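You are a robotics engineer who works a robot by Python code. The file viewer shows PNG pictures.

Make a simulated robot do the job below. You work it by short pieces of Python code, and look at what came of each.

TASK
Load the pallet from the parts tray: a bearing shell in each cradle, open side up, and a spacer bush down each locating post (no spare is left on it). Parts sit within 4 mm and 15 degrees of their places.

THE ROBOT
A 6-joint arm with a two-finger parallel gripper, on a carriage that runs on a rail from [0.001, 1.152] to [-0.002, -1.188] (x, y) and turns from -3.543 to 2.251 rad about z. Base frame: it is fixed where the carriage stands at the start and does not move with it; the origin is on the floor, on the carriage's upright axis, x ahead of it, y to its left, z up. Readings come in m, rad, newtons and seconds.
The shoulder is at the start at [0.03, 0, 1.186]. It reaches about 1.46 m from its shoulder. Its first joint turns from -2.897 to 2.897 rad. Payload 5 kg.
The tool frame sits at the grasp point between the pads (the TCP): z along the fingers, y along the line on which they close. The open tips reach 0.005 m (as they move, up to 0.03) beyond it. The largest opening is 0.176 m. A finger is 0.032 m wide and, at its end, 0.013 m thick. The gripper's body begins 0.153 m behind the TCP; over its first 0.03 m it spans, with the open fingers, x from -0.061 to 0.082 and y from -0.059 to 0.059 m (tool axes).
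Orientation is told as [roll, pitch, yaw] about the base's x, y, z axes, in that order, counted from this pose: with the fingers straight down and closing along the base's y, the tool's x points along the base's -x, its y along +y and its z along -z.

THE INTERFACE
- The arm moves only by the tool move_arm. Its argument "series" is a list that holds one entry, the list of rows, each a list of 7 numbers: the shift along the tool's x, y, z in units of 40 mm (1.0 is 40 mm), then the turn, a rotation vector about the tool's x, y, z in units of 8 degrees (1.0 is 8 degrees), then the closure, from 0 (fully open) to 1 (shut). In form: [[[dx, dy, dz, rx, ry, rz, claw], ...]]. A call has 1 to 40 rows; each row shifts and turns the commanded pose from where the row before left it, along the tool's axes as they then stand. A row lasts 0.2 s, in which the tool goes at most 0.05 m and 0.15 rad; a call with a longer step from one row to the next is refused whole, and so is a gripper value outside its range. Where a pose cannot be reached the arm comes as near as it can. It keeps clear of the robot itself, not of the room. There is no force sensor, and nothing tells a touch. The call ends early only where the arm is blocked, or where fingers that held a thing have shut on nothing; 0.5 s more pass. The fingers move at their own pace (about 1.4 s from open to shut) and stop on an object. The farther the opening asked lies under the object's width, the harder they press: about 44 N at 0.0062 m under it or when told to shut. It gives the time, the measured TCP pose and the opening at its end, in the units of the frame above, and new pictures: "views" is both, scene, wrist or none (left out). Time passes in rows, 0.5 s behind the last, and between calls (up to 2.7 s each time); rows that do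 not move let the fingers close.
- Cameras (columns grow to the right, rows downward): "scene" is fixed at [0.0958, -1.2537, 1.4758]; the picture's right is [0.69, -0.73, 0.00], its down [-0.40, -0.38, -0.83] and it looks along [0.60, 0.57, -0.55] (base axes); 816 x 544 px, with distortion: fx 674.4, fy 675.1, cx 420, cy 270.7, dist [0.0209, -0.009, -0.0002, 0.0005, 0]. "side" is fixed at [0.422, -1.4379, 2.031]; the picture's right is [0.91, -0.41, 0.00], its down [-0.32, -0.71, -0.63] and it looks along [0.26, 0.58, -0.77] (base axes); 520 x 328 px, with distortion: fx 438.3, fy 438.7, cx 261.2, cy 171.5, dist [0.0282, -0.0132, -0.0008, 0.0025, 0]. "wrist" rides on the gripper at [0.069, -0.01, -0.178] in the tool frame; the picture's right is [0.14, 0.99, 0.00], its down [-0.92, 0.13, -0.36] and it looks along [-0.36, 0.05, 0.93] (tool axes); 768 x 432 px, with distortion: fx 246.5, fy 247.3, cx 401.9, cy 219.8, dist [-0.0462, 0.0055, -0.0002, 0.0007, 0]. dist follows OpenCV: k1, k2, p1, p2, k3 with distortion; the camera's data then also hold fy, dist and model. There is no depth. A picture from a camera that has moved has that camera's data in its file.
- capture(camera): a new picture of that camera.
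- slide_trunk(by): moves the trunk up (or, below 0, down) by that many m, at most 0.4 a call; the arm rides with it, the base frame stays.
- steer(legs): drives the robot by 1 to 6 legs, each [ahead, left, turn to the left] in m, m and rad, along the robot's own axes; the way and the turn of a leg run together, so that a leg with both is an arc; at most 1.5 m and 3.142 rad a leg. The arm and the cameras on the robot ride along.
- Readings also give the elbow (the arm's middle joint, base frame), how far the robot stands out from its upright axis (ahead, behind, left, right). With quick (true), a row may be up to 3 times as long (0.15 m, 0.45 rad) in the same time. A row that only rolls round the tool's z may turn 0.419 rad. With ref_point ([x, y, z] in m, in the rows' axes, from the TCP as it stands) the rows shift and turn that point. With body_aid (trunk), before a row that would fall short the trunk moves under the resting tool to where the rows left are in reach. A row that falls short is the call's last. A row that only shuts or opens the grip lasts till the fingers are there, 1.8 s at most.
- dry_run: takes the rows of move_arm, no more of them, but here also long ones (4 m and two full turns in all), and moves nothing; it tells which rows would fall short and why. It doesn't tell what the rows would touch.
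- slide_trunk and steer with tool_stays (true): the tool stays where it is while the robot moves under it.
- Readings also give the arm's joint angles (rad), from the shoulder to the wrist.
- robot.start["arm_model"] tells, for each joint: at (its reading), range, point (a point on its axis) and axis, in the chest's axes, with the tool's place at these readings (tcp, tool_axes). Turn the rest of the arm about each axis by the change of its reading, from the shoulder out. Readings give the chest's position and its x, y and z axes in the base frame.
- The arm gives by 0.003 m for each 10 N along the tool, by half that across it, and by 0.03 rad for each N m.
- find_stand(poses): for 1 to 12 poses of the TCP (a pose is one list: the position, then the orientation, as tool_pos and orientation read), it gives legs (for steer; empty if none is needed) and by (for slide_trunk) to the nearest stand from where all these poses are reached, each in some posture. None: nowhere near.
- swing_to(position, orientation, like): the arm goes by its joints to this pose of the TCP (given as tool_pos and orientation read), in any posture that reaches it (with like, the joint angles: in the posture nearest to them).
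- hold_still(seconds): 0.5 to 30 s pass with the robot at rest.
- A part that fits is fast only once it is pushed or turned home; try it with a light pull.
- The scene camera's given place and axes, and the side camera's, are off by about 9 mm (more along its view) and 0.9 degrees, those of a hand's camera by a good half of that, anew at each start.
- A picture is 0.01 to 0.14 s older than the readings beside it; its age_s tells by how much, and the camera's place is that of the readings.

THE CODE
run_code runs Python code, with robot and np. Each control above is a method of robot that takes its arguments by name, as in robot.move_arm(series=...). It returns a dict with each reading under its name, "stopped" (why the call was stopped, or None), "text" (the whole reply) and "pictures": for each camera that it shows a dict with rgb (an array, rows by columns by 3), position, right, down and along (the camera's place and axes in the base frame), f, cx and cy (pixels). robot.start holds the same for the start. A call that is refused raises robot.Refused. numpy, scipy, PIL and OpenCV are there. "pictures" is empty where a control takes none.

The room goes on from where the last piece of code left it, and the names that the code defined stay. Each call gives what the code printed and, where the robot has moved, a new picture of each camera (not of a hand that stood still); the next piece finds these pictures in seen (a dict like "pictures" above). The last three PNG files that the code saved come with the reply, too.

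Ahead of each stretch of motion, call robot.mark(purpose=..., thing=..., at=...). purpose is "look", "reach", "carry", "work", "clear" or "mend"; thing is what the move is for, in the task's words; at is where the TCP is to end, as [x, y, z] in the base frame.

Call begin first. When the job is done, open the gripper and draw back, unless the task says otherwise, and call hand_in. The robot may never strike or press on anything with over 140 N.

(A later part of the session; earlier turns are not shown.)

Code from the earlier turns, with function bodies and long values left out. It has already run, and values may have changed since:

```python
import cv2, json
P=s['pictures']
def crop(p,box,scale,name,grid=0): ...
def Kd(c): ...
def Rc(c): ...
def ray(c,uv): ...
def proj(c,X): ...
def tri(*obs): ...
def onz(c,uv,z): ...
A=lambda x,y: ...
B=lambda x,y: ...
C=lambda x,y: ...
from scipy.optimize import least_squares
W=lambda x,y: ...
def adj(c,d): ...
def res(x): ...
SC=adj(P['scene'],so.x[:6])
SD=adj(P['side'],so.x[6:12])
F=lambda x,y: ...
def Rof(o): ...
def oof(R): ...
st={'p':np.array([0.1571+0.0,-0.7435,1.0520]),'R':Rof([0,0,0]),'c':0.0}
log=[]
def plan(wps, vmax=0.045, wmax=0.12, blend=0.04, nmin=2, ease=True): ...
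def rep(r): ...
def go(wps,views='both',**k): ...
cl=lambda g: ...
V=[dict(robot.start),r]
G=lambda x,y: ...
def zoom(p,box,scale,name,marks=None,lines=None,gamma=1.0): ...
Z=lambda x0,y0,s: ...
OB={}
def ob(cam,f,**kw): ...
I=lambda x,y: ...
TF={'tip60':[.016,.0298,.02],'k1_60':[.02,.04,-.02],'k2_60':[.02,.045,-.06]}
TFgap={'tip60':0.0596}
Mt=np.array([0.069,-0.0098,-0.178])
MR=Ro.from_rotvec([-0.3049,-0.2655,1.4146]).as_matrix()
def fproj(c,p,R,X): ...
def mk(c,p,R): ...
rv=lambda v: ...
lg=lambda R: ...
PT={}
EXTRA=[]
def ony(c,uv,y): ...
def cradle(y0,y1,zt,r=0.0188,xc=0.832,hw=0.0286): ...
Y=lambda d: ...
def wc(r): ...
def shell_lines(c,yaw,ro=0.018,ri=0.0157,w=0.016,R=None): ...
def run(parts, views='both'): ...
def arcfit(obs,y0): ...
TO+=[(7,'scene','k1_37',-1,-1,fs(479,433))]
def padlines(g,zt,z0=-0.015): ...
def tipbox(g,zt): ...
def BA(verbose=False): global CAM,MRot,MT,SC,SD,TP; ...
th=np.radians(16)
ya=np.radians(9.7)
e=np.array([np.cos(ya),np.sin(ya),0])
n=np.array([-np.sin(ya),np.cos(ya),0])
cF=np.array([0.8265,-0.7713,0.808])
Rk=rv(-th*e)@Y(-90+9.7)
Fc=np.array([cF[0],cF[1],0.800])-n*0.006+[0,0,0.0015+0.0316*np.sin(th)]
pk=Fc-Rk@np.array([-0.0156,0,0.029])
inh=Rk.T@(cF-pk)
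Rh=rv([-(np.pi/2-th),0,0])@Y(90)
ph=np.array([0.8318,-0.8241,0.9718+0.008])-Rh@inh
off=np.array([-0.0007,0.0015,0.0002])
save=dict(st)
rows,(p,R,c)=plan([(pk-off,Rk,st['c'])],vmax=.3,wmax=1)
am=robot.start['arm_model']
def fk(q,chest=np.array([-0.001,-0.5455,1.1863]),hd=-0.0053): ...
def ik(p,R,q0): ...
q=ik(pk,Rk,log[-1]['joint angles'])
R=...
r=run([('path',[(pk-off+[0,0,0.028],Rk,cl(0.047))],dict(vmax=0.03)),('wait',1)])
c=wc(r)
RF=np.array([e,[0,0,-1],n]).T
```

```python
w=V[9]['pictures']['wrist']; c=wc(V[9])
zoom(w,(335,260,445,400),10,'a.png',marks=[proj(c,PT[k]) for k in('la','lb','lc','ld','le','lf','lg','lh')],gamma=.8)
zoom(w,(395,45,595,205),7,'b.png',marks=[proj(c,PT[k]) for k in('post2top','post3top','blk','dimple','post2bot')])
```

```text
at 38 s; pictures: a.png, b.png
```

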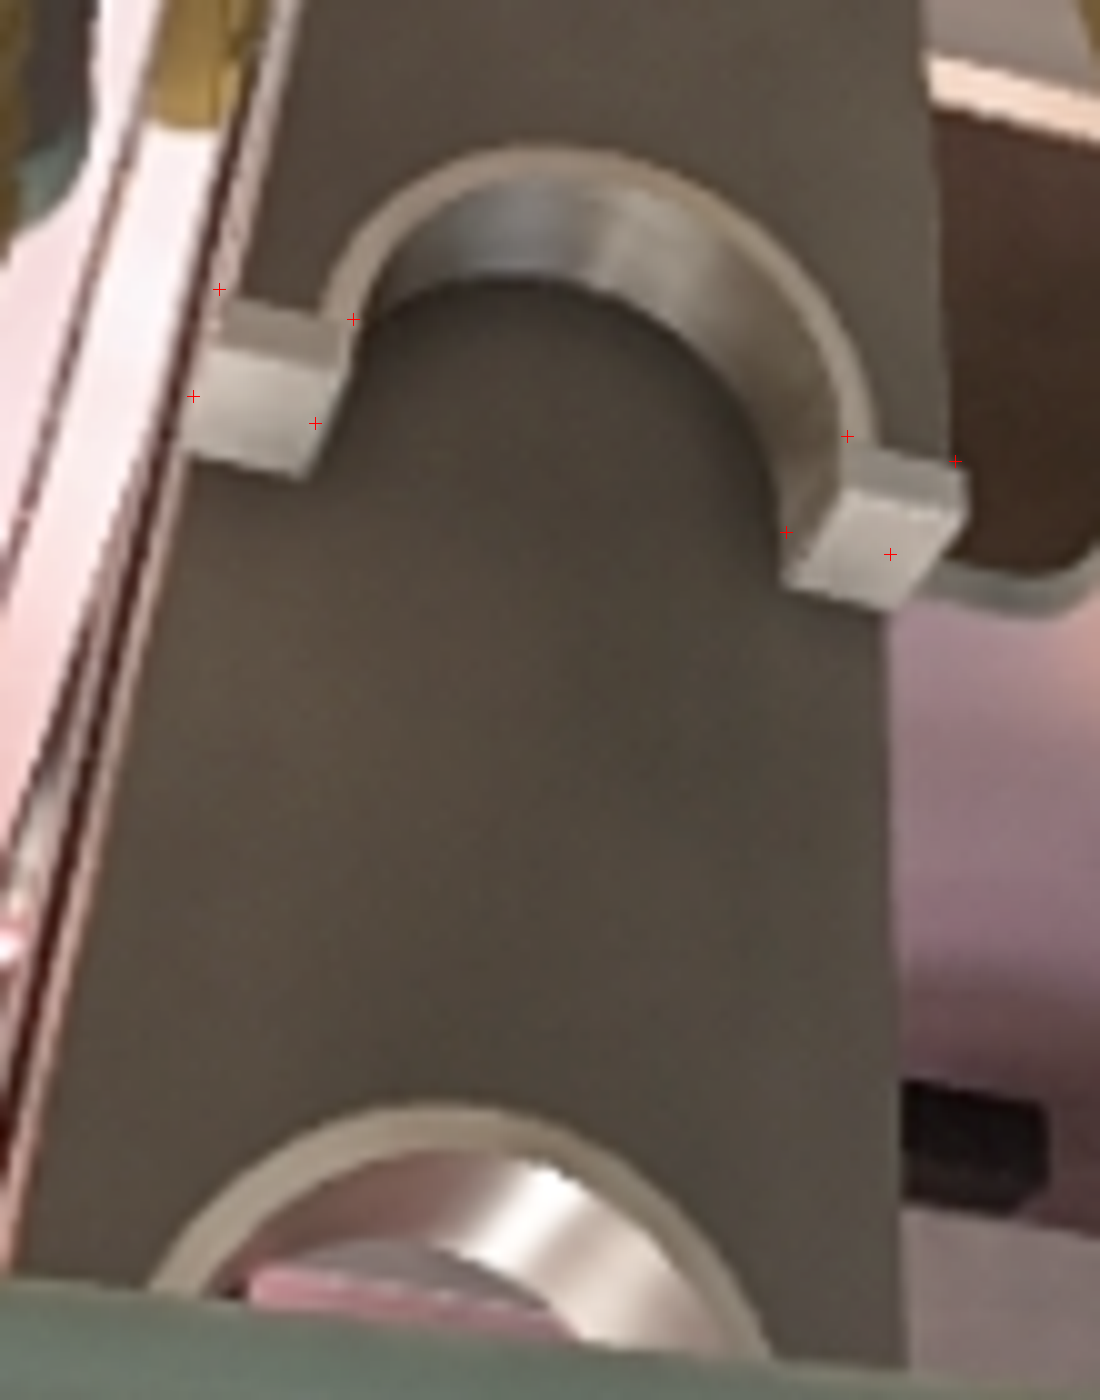

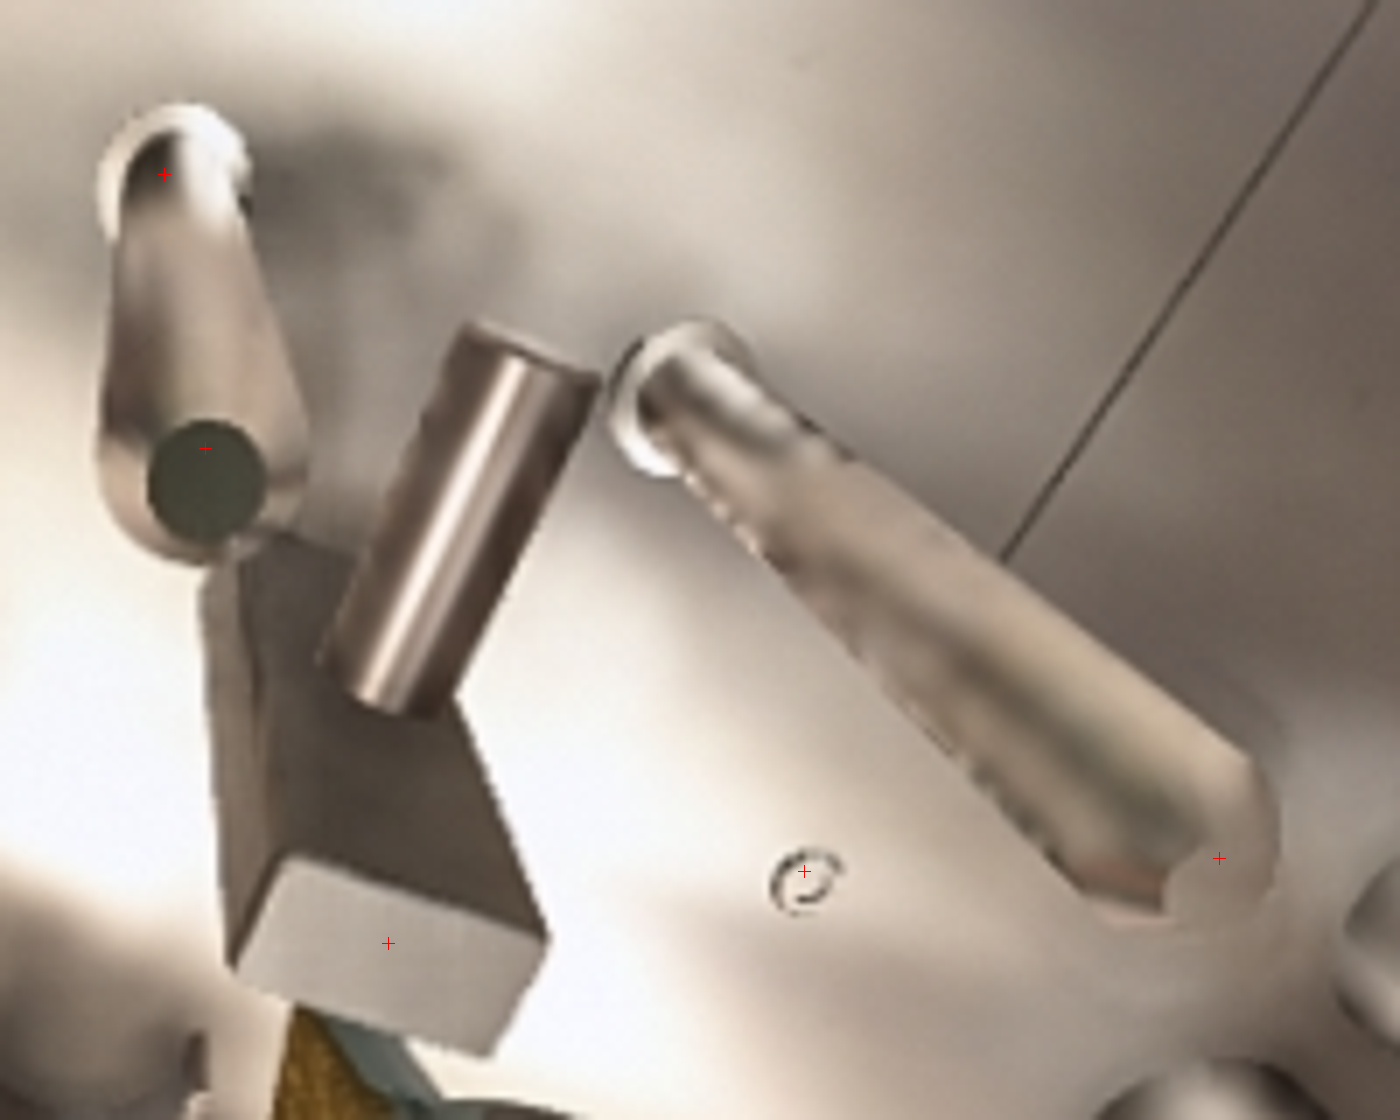

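```python
fa=Z(335,260,10); fb=Z(395,45,7); fc=Z(340,160,10); fs=Z(470,250,12)
for k in('la','lb'): OB[k].pop('scene')
OB['hb'].pop('scene'); 
for k in('hA','hB'): OB[k].pop('scene')
ob(9,fa,lb=(210,346),lc=(346,375),ld=(304,478),lf=(850,488),lg=(968,515),le=(790,588),lh=(897,613))
ob(9,fb,post2top=(206,481),blk=(391,955),dimple=(806,881),post2bot=(175,183))
ob(9,fc,bolt=(424,627),bolt3=(817,741),F0=(478,358),F1=(834,410))
ob(8,Z(350,160,12),lb=(346,590))
TF.update(k1_45=[.017,.04,-.015],k2_45=[.017,.042,-.066])
TO+=[(9,'scene','k1_45',-1,-1,fs(471,571)),(9,'scene','k1_45',-1,1,fs(760,276)),(9,'scene','k2_45',-1,-1,fs(395,219)),(9,'w','k1_45',1,-1,fc(103,279)),(9,'w','k1_45',1,1,fc(1322,465)),(8,'scene','k1_45',-1,-1,Z(500,205,18)(512,457)),(8,'scene','k1_45',-1,1,Z(500,205,18)(1118,100))]
TF.pop('k2_45'); TO[:]=[t for t in TO if t[2]!='k2_45']
BA(True)
for k in('hb','hc','hd','he','hf','hg','hh','la','lb','lc','ld','le','lf','lg','lh','F0','F1','post1top','post2top','post2bot','post3top','blk','dimple'): print(k,PT[k])
for i in range(6,len(V)): print(i,TP[i][0],oof(TP[i][1]))
```

```text
cost 146.93873725494424 n 448
[[ 0.0039  0.0092 -0.0068 -0.0044 -0.0118  0.0127]
 [ 0.0011  0.0057 -0.0003 -0.0143  0.0055  0.0079]
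 [-0.0077 -0.0021  0.0056  0.0054 -0.0069 -0.0101]]
big [('scene', 'palletcorner', array([-1.3,  0.1])), (0, 'w1', array([0.1, 0.9])), (8, 'lb', array([-1.9, -0.6]))]
[[ 0.0002  0.0004 -0.0005 -0.002  -0.0002 -0.0002]
 [-0.0003  0.     -0.0001  0.0005 -0.0002 -0.0009]
 [-0.0004  0.     -0.0003 -0.0008  0.0004 -0.0006]
 [-0.      0.      0.0008  0.0012 -0.0003  0.0008]
 [ 0.0001  0.0011 -0.0002  0.0002 -0.0007 -0.0001]
 [-0.0002  0.0004  0.     -0.0012  0.0004  0.0013]
 [ 0.0012 -0.0003  0.      0.0011 -0.0003  0.0004]
 [ 0.0001  0.0004  0.0011  0.0006 -0.0004  0.0004]
 [-0.0015  0.0008 -0.0005  0.0003 -0.0002 -0.0006]
 [-0.0003  0.0006 -0.0005  0.0007  0.0015  0.0003]]
{'tip60': array([0.0156, 0.0301, 0.0287]), 'k1_60': array([ 0.0171,  0.0478, -0.016 ]), 'k2_60': array([ 0.0171,  0.049 , -0.0661]), 'tip48': array([0.0154, 0.0238, 0.0285]), 'k1_48': array([ 0.017 ,  0.0419, -0.0158]), 'k2_48': array([ 0.0171,  0.043 , -0.0661]), 'tip37': array([0.0147, 0.0182, 0.0313]), 'k1_37': array([ 0.0171,  0.0357, -0.0163]), 'cap': array([ 0.0534,  0.0534, -0.3332]), 'k1_45': array([ 0.017 ,  0.0407, -0.0161])}
hb [ 0.8032 -0.8148  0.9736]
hc [ 0.813  -0.815   0.9732]
hd [ 0.8132 -0.832   0.9734]
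he [ 0.8508 -0.8321  0.9734]
hf [ 0.8507 -0.815   0.9733]
hg [ 0.8601 -0.8152  0.9734]
hh [ 0.8604 -0.8323  0.9732]
la [ 0.8042 -0.8156  0.9072]
lb [ 0.8032 -0.8022  0.9072]
lc [ 0.8128 -0.8017  0.9072]
ld [ 0.813  -0.8154  0.9072]
le [ 0.851  -0.8157  0.9072]
lf [ 0.8508 -0.8019  0.907 ]
lg [ 0.8598 -0.802   0.9071]
lh [ 0.8598 -0.8157  0.9073]
F0 [ 0.81   -0.7744  0.8148]
F1 [ 0.8428 -0.7682  0.8156]
post1top [ 0.8185 -0.5921  0.9279]
post2top [ 0.8033 -0.6711  0.9215]
post2bot [ 0.803  -0.671   0.8014]
post3top [ 0.8641 -0.672   0.9217]
blk [ 0.8329 -0.7059  0.8915]
dimple [ 0.91   -0.7191  0.8006]
6 [ 0.8316 -0.7871  0.9585] [ 0.0053  0.0011 -1.5706]
7 [ 0.8314 -0.7941  0.9362] [ 0.0014 -0.0014 -1.5696]
8 [ 0.8311 -0.7733  0.9874] [ 0.0012 -0.0037 -1.5706]
9 [ 0.8236 -0.754   0.8621] [ 0.0036 -0.2801 -1.3973]
at 38 s; pictures: none, as the robot has not moved
```

```python
p0=st['p'].copy()
r=run([('path',[(p0+[0,-0.0006,-0.028],Rk,cl(0.047))],dict(vmax=0.012)),('wait',1),('grip',0.0315),('wait',1)])
c=wc(r)
zoom(c,(350,160,470,270),11,'a.png',lines=[proj(c,l) for l in shell_lines(cF,0,R=RF)],marks=[proj(c,PT[k]) for k in('bolt','bolt3')])
zoom(r['pictures']['scene'],(470,270,560,360),14,'b.png')
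print(r['chest axes'],fk(r['joint angles'])[0])
```

```text
t 40.4 pos [0.8237, -0.7541, 0.833] ori [0.003, -0.281, -1.398] gap 0.0362 stopped None | cmd [ 0.8243 -0.7567  0.8336] [ 0.     -0.2793 -1.4015]
[[1.0, -0.0053, 0.0], [0.0053, 1.0, 0.0], [0.0, 0.0, 1.0]] [ 0.8242 -0.7538  0.8336]
at 40 s; pictures: scene, wrist, side, a.png, b.png
```

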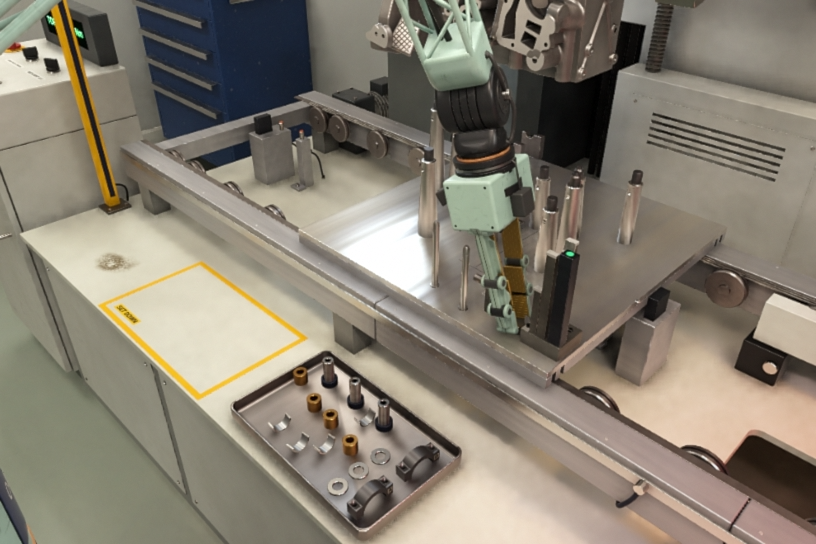

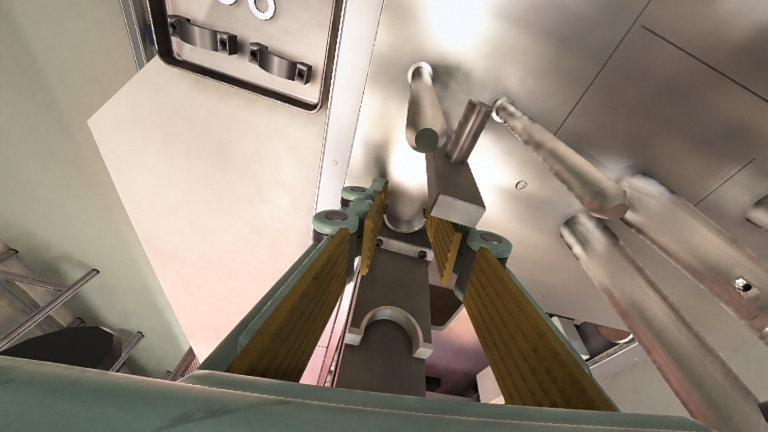

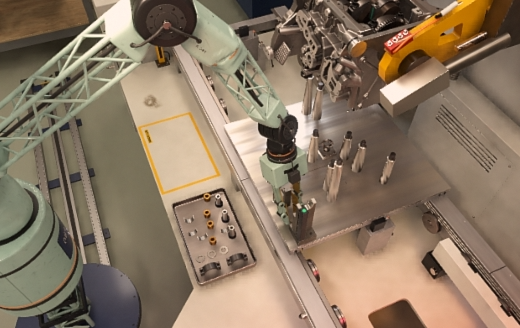

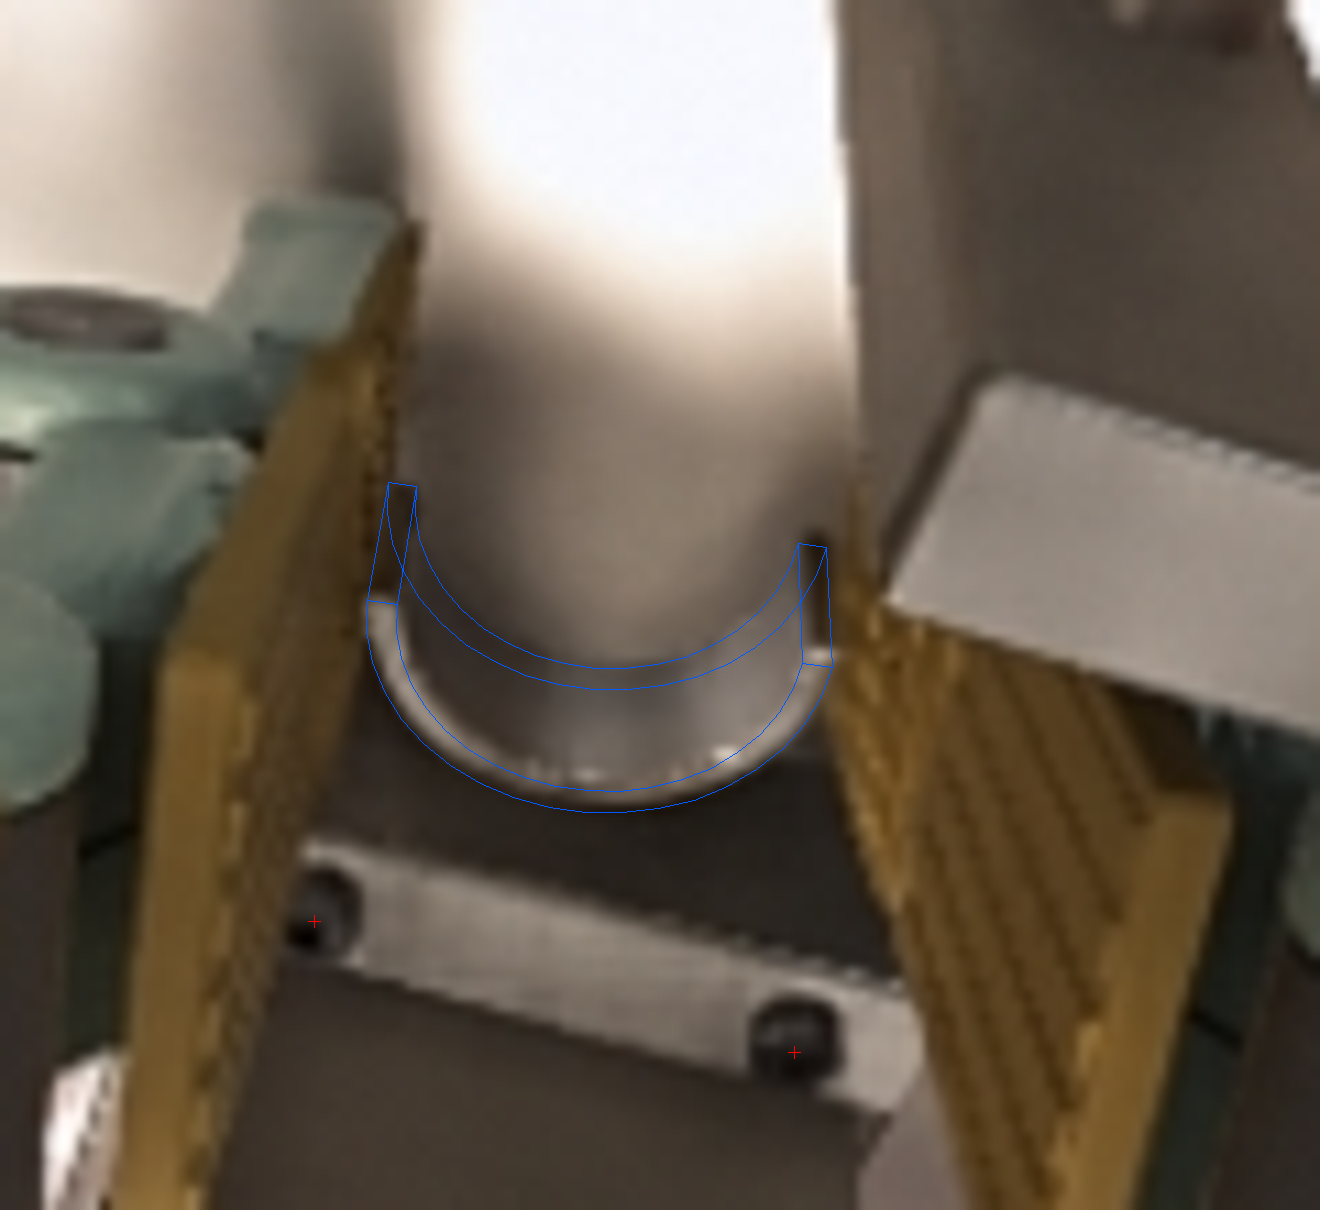

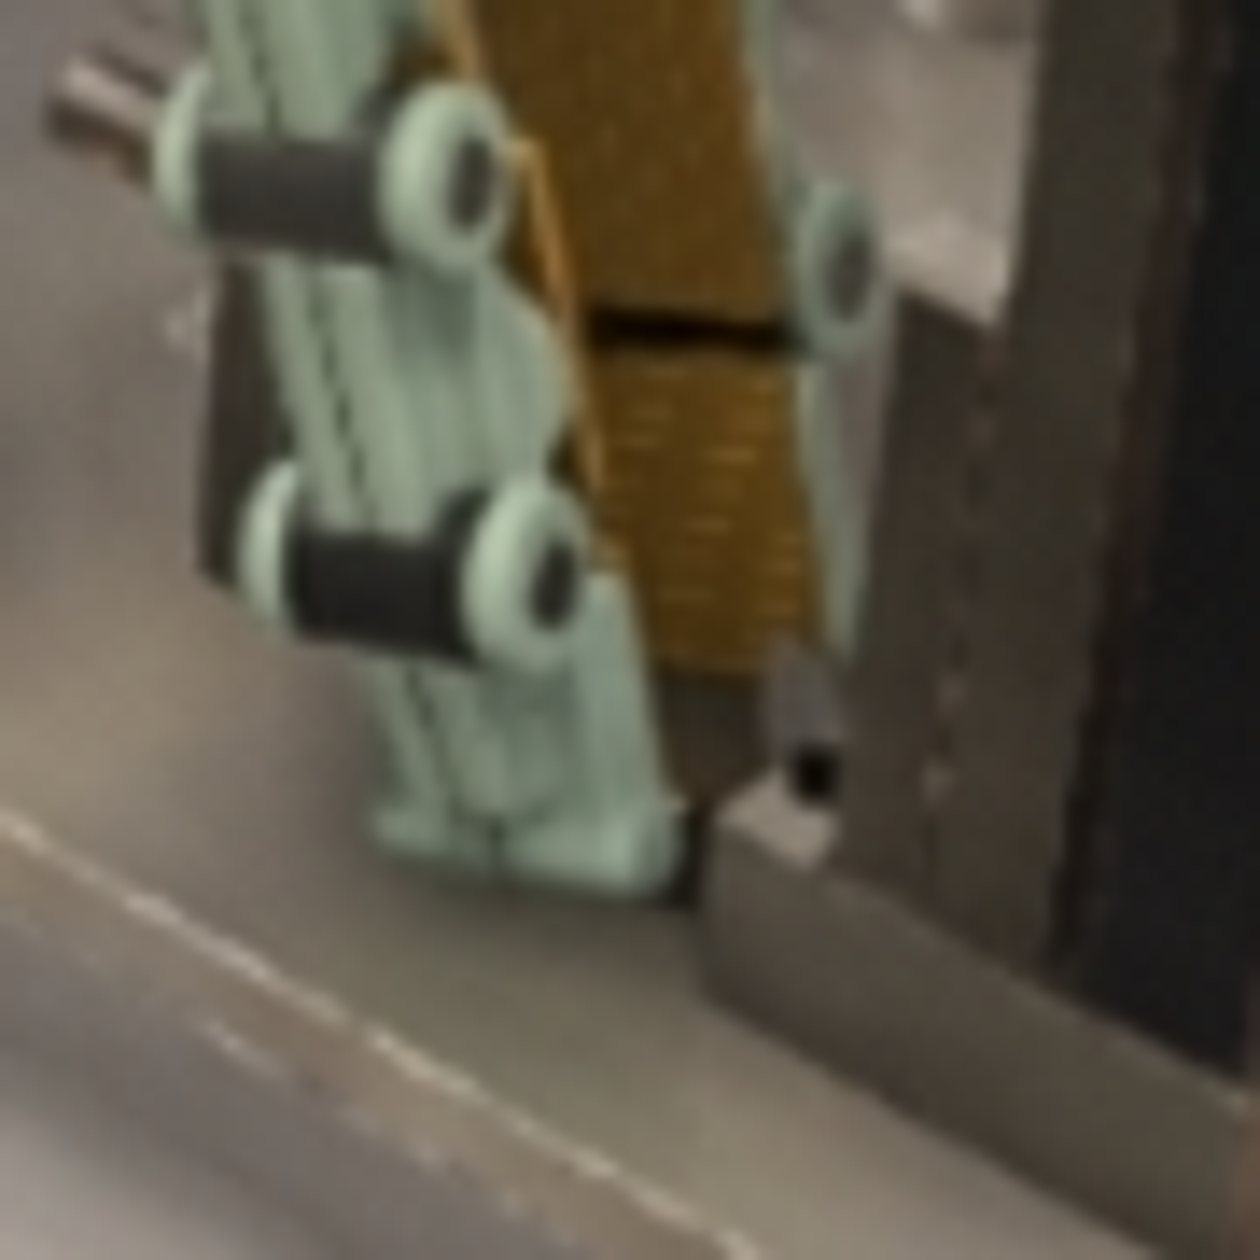

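```python
c_=st['c']; wgrip=r['pictures']['wrist']
ph=np.array([0.8318,-0.8236,0.9734+0.007])-Rh@np.array([-0.0095,0,0.029]); print(ph)
p0=st['p'].copy()
wps=[(p0+[0,0.003,0.03],Rk,c_),([0.818,-0.752,0.98],Rk,c_)]
pe=ph-off+[0,0,0.022]
for s,pp in zip((.25,.5,.75,.92,1),([0.808,-0.755,1.02],[0.806,-0.765,1.03],[0.815,-0.78,1.032],[0.828,-0.794,1.028],pe)):
    wps.append((pp,rv([-(th+(np.pi/2-2*th)*s),0,0])@Y(-80.3+170.3*s),c_))
kw=dict(blend=.05,vmax=.035,wmax=.135)
rows=plan(wps,**kw)[0]; print(len(rows),robot.dry_run(series=[rows])['text'])
robot.mark(purpose='mend',thing='fallen bearing shell to the high cradle',at=[float(v) for v in ph])
r=run([('path',wps,kw),('wait',2)]); V.append(r)
c=wc(r); L=cradle(-.8321,-.8150,.9694,xc=.8318)
zoom(c,(340,160,470,290),10,'a.png',lines=[proj(c,l) for l in L],marks=[proj(c,PT[k]) for k in('hb','hc','hd','he','hf','hg','hh','green')])
zoom(r['pictures']['scene'],(510,170,610,280),12,'b.png')
zoom(c,(340,160,470,290),10,'c.png')
print(r['chest axes'],fk(r['joint angles'])[0],r['joint angles'])
```

```text
[ 0.8318 -0.7983  0.9975]
30 every row is in reach
t 47.0 pos [0.8317, -0.7982, 1.02] ori [-0.006, 1.294, 1.567] gap 0.0362 stopped None | cmd [ 0.8325 -0.7998  1.0193] [0.     1.2915 1.5708]
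[[1.0, -0.0053, 0.0], [0.0053, 1.0, 0.0], [0.0, 0.0, 1.0]] [ 0.8331 -0.7971  1.02  ] [-0.091, 0.972, 0.0, 1.723, -1.377, 1.358, -0.454]
at 47 s; pictures: scene, wrist, side, a.png, b.png, c.png
```

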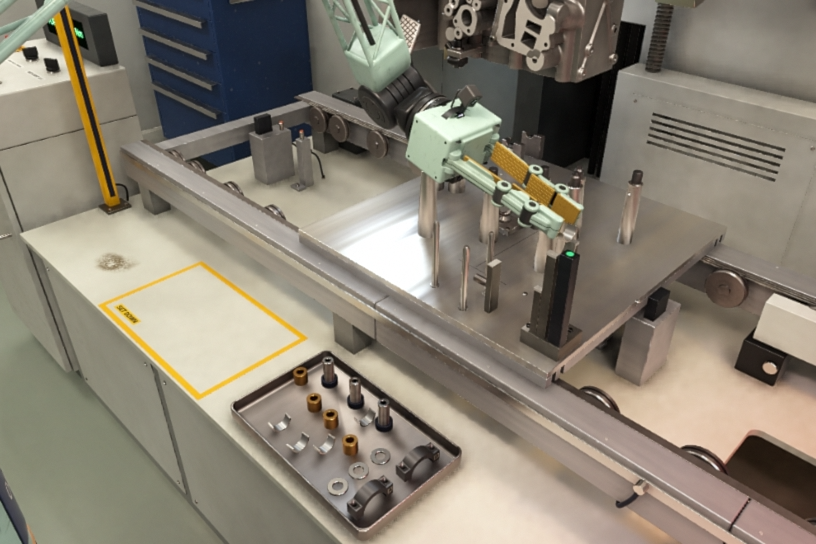

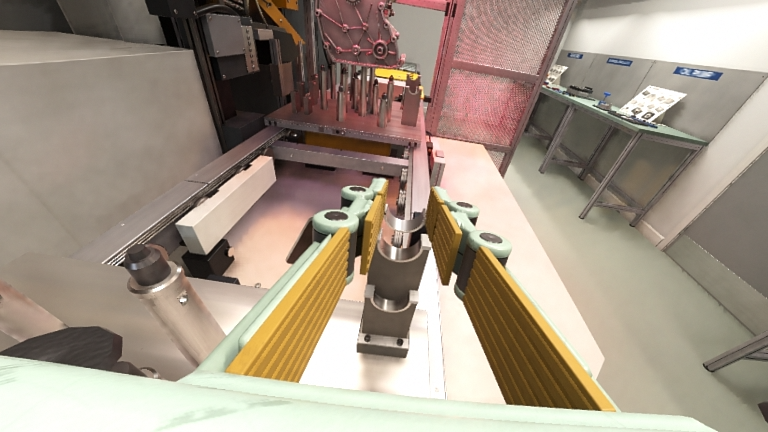

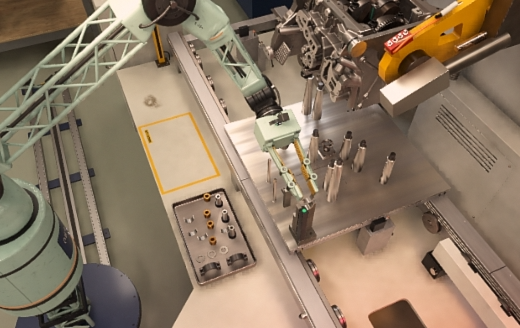

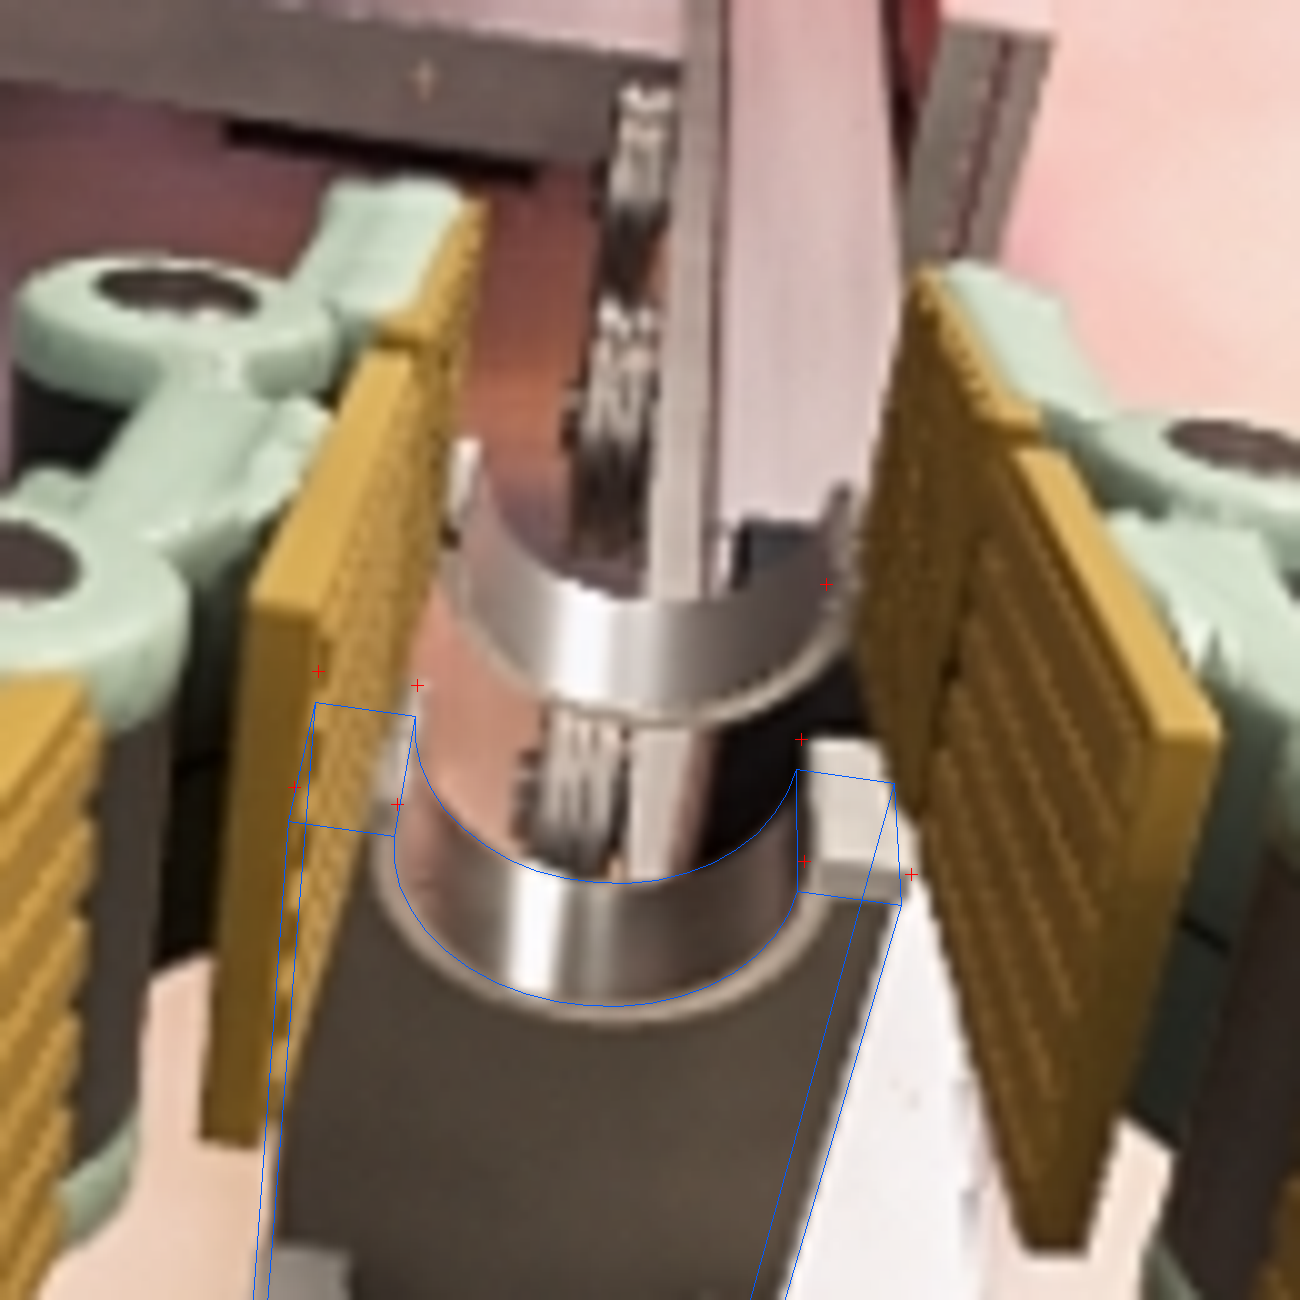

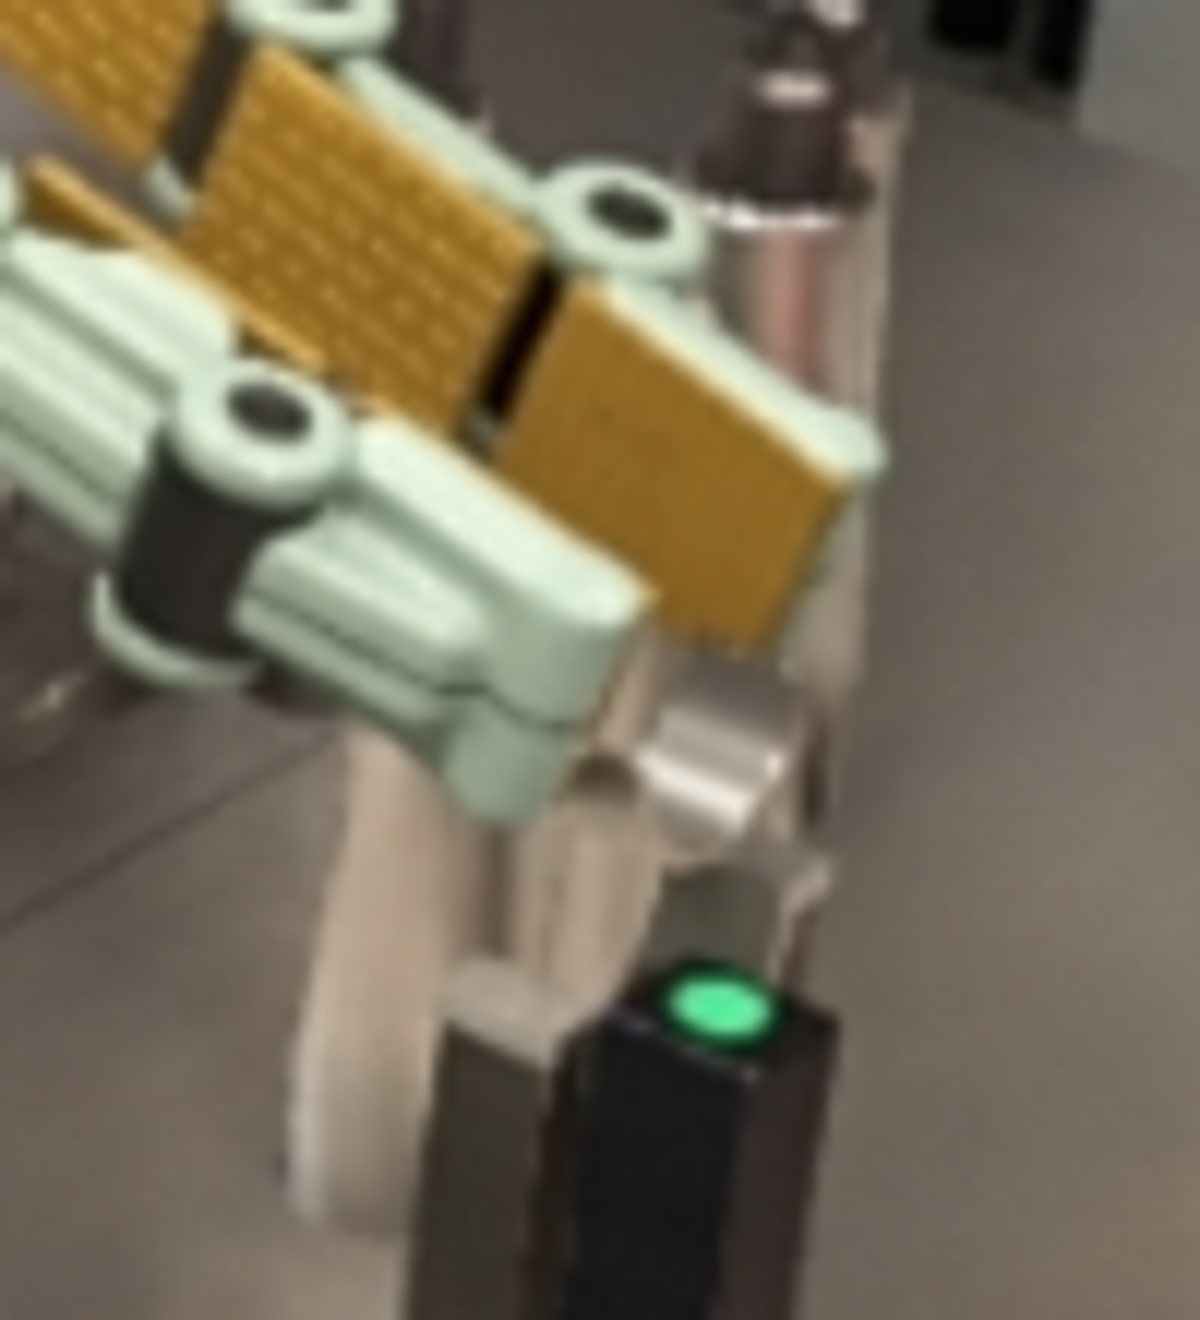

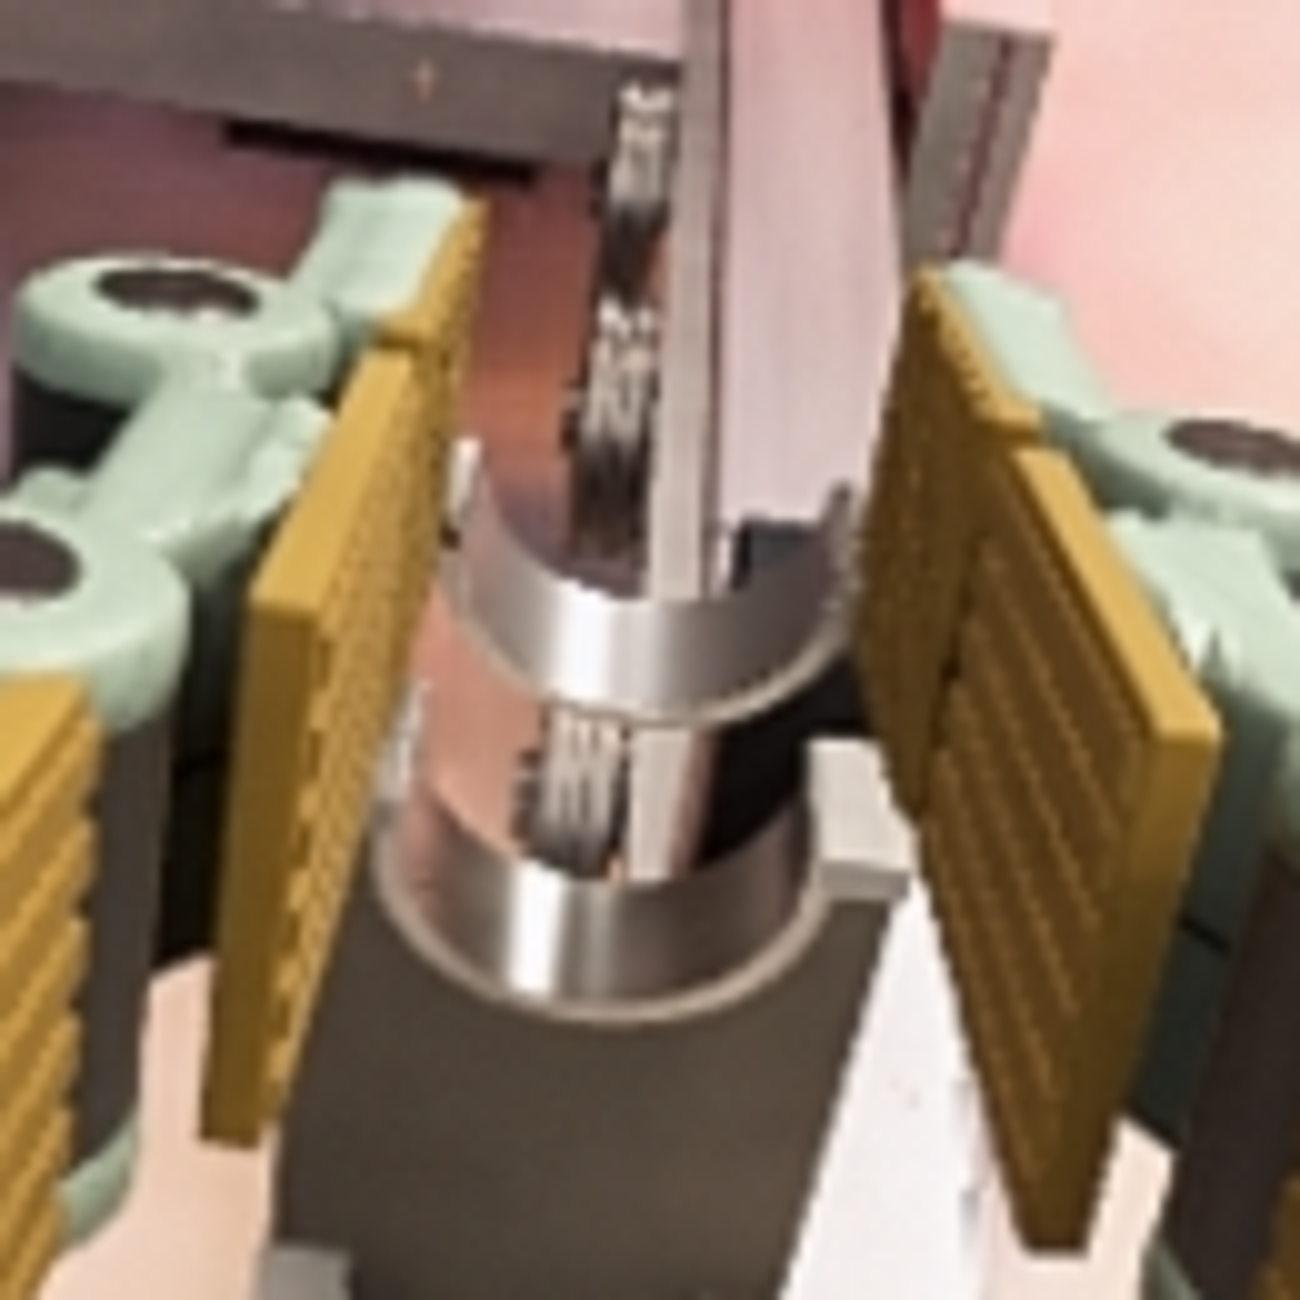

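```python
fa=Z(340,160,10); fs=Z(510,170,12)
ob(10,fa,hc=(812,861),hd=(806,738),hb=(912,874),hf=(402,803),he=(421,683))
TO+=[(10,'scene','k1_37',1,1,fs(268,412)),(10,'scene','k1_37',1,-1,fs(627,214))]
w=V[10]['pictures']['wrist']
zoom(w,(345,275,430,365),14,'c.png',marks=[proj(wc(V[10]),PT[k]) for k in('bolt','bolt3','lb','lc','lf','lg')])
BA(); p,R=TP[10]; print(p,oof(R))
RinH=Rk.T@RF; cH=np.array([-0.0092,0,0.029])
L=shell_lines(p+R@cH,0,R=R@RinH); print('shell',p+R@cH,'corner',p+R@[-0.016,0,0.029],(R@RinH))
zoom(w,(370,190,440,270),16,'a.png',lines=[proj(CAM[10],l) for l in L])
zoom(V[10]['pictures']['scene'],(535,200,595,260),20,'b.png',lines=[proj(SC,l) for l in L]+[proj(SC,l@R.T+p) for l in padlines(.0362,.029)])
for k in('hb','hc','hd','he','hf','hg','hh'): print(k,PT[k])
```

```text
cost 148.8328566203322 n 468
[[ 0.0038  0.0093 -0.0068 -0.0044 -0.012   0.0127]
 [ 0.0012  0.0059 -0.0001 -0.0145  0.0056  0.0079]
 [-0.0077 -0.0021  0.0055  0.0053 -0.007  -0.0102]]
big [('scene', 'palletcorner', array([-1.3,  0.1])), (0, 'w1', array([0.1, 0.9])), (8, 'lb', array([-1.9, -0.6]))]
[ 0.8321 -0.7983  1.0198] [-0.0039  1.2948  1.5689]
shell [ 0.8322 -0.8237  1.003 ] corner [ 0.8322 -0.8218  0.9965] [[-1.      0.0019 -0.0011]
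 [-0.0019 -1.      0.0033]
 [-0.0011  0.0033  1.    ]]
hb [ 0.8033 -0.8149  0.9735]
hc [ 0.813  -0.8149  0.9734]
hd [ 0.8132 -0.8319  0.9736]
he [ 0.8507 -0.832   0.9736]
hf [ 0.8506 -0.8149  0.9735]
hg [ 0.8601 -0.8152  0.9735]
hh [ 0.8603 -0.8323  0.9734]
at 47 s; pictures: c.png, a.png, b.png
```

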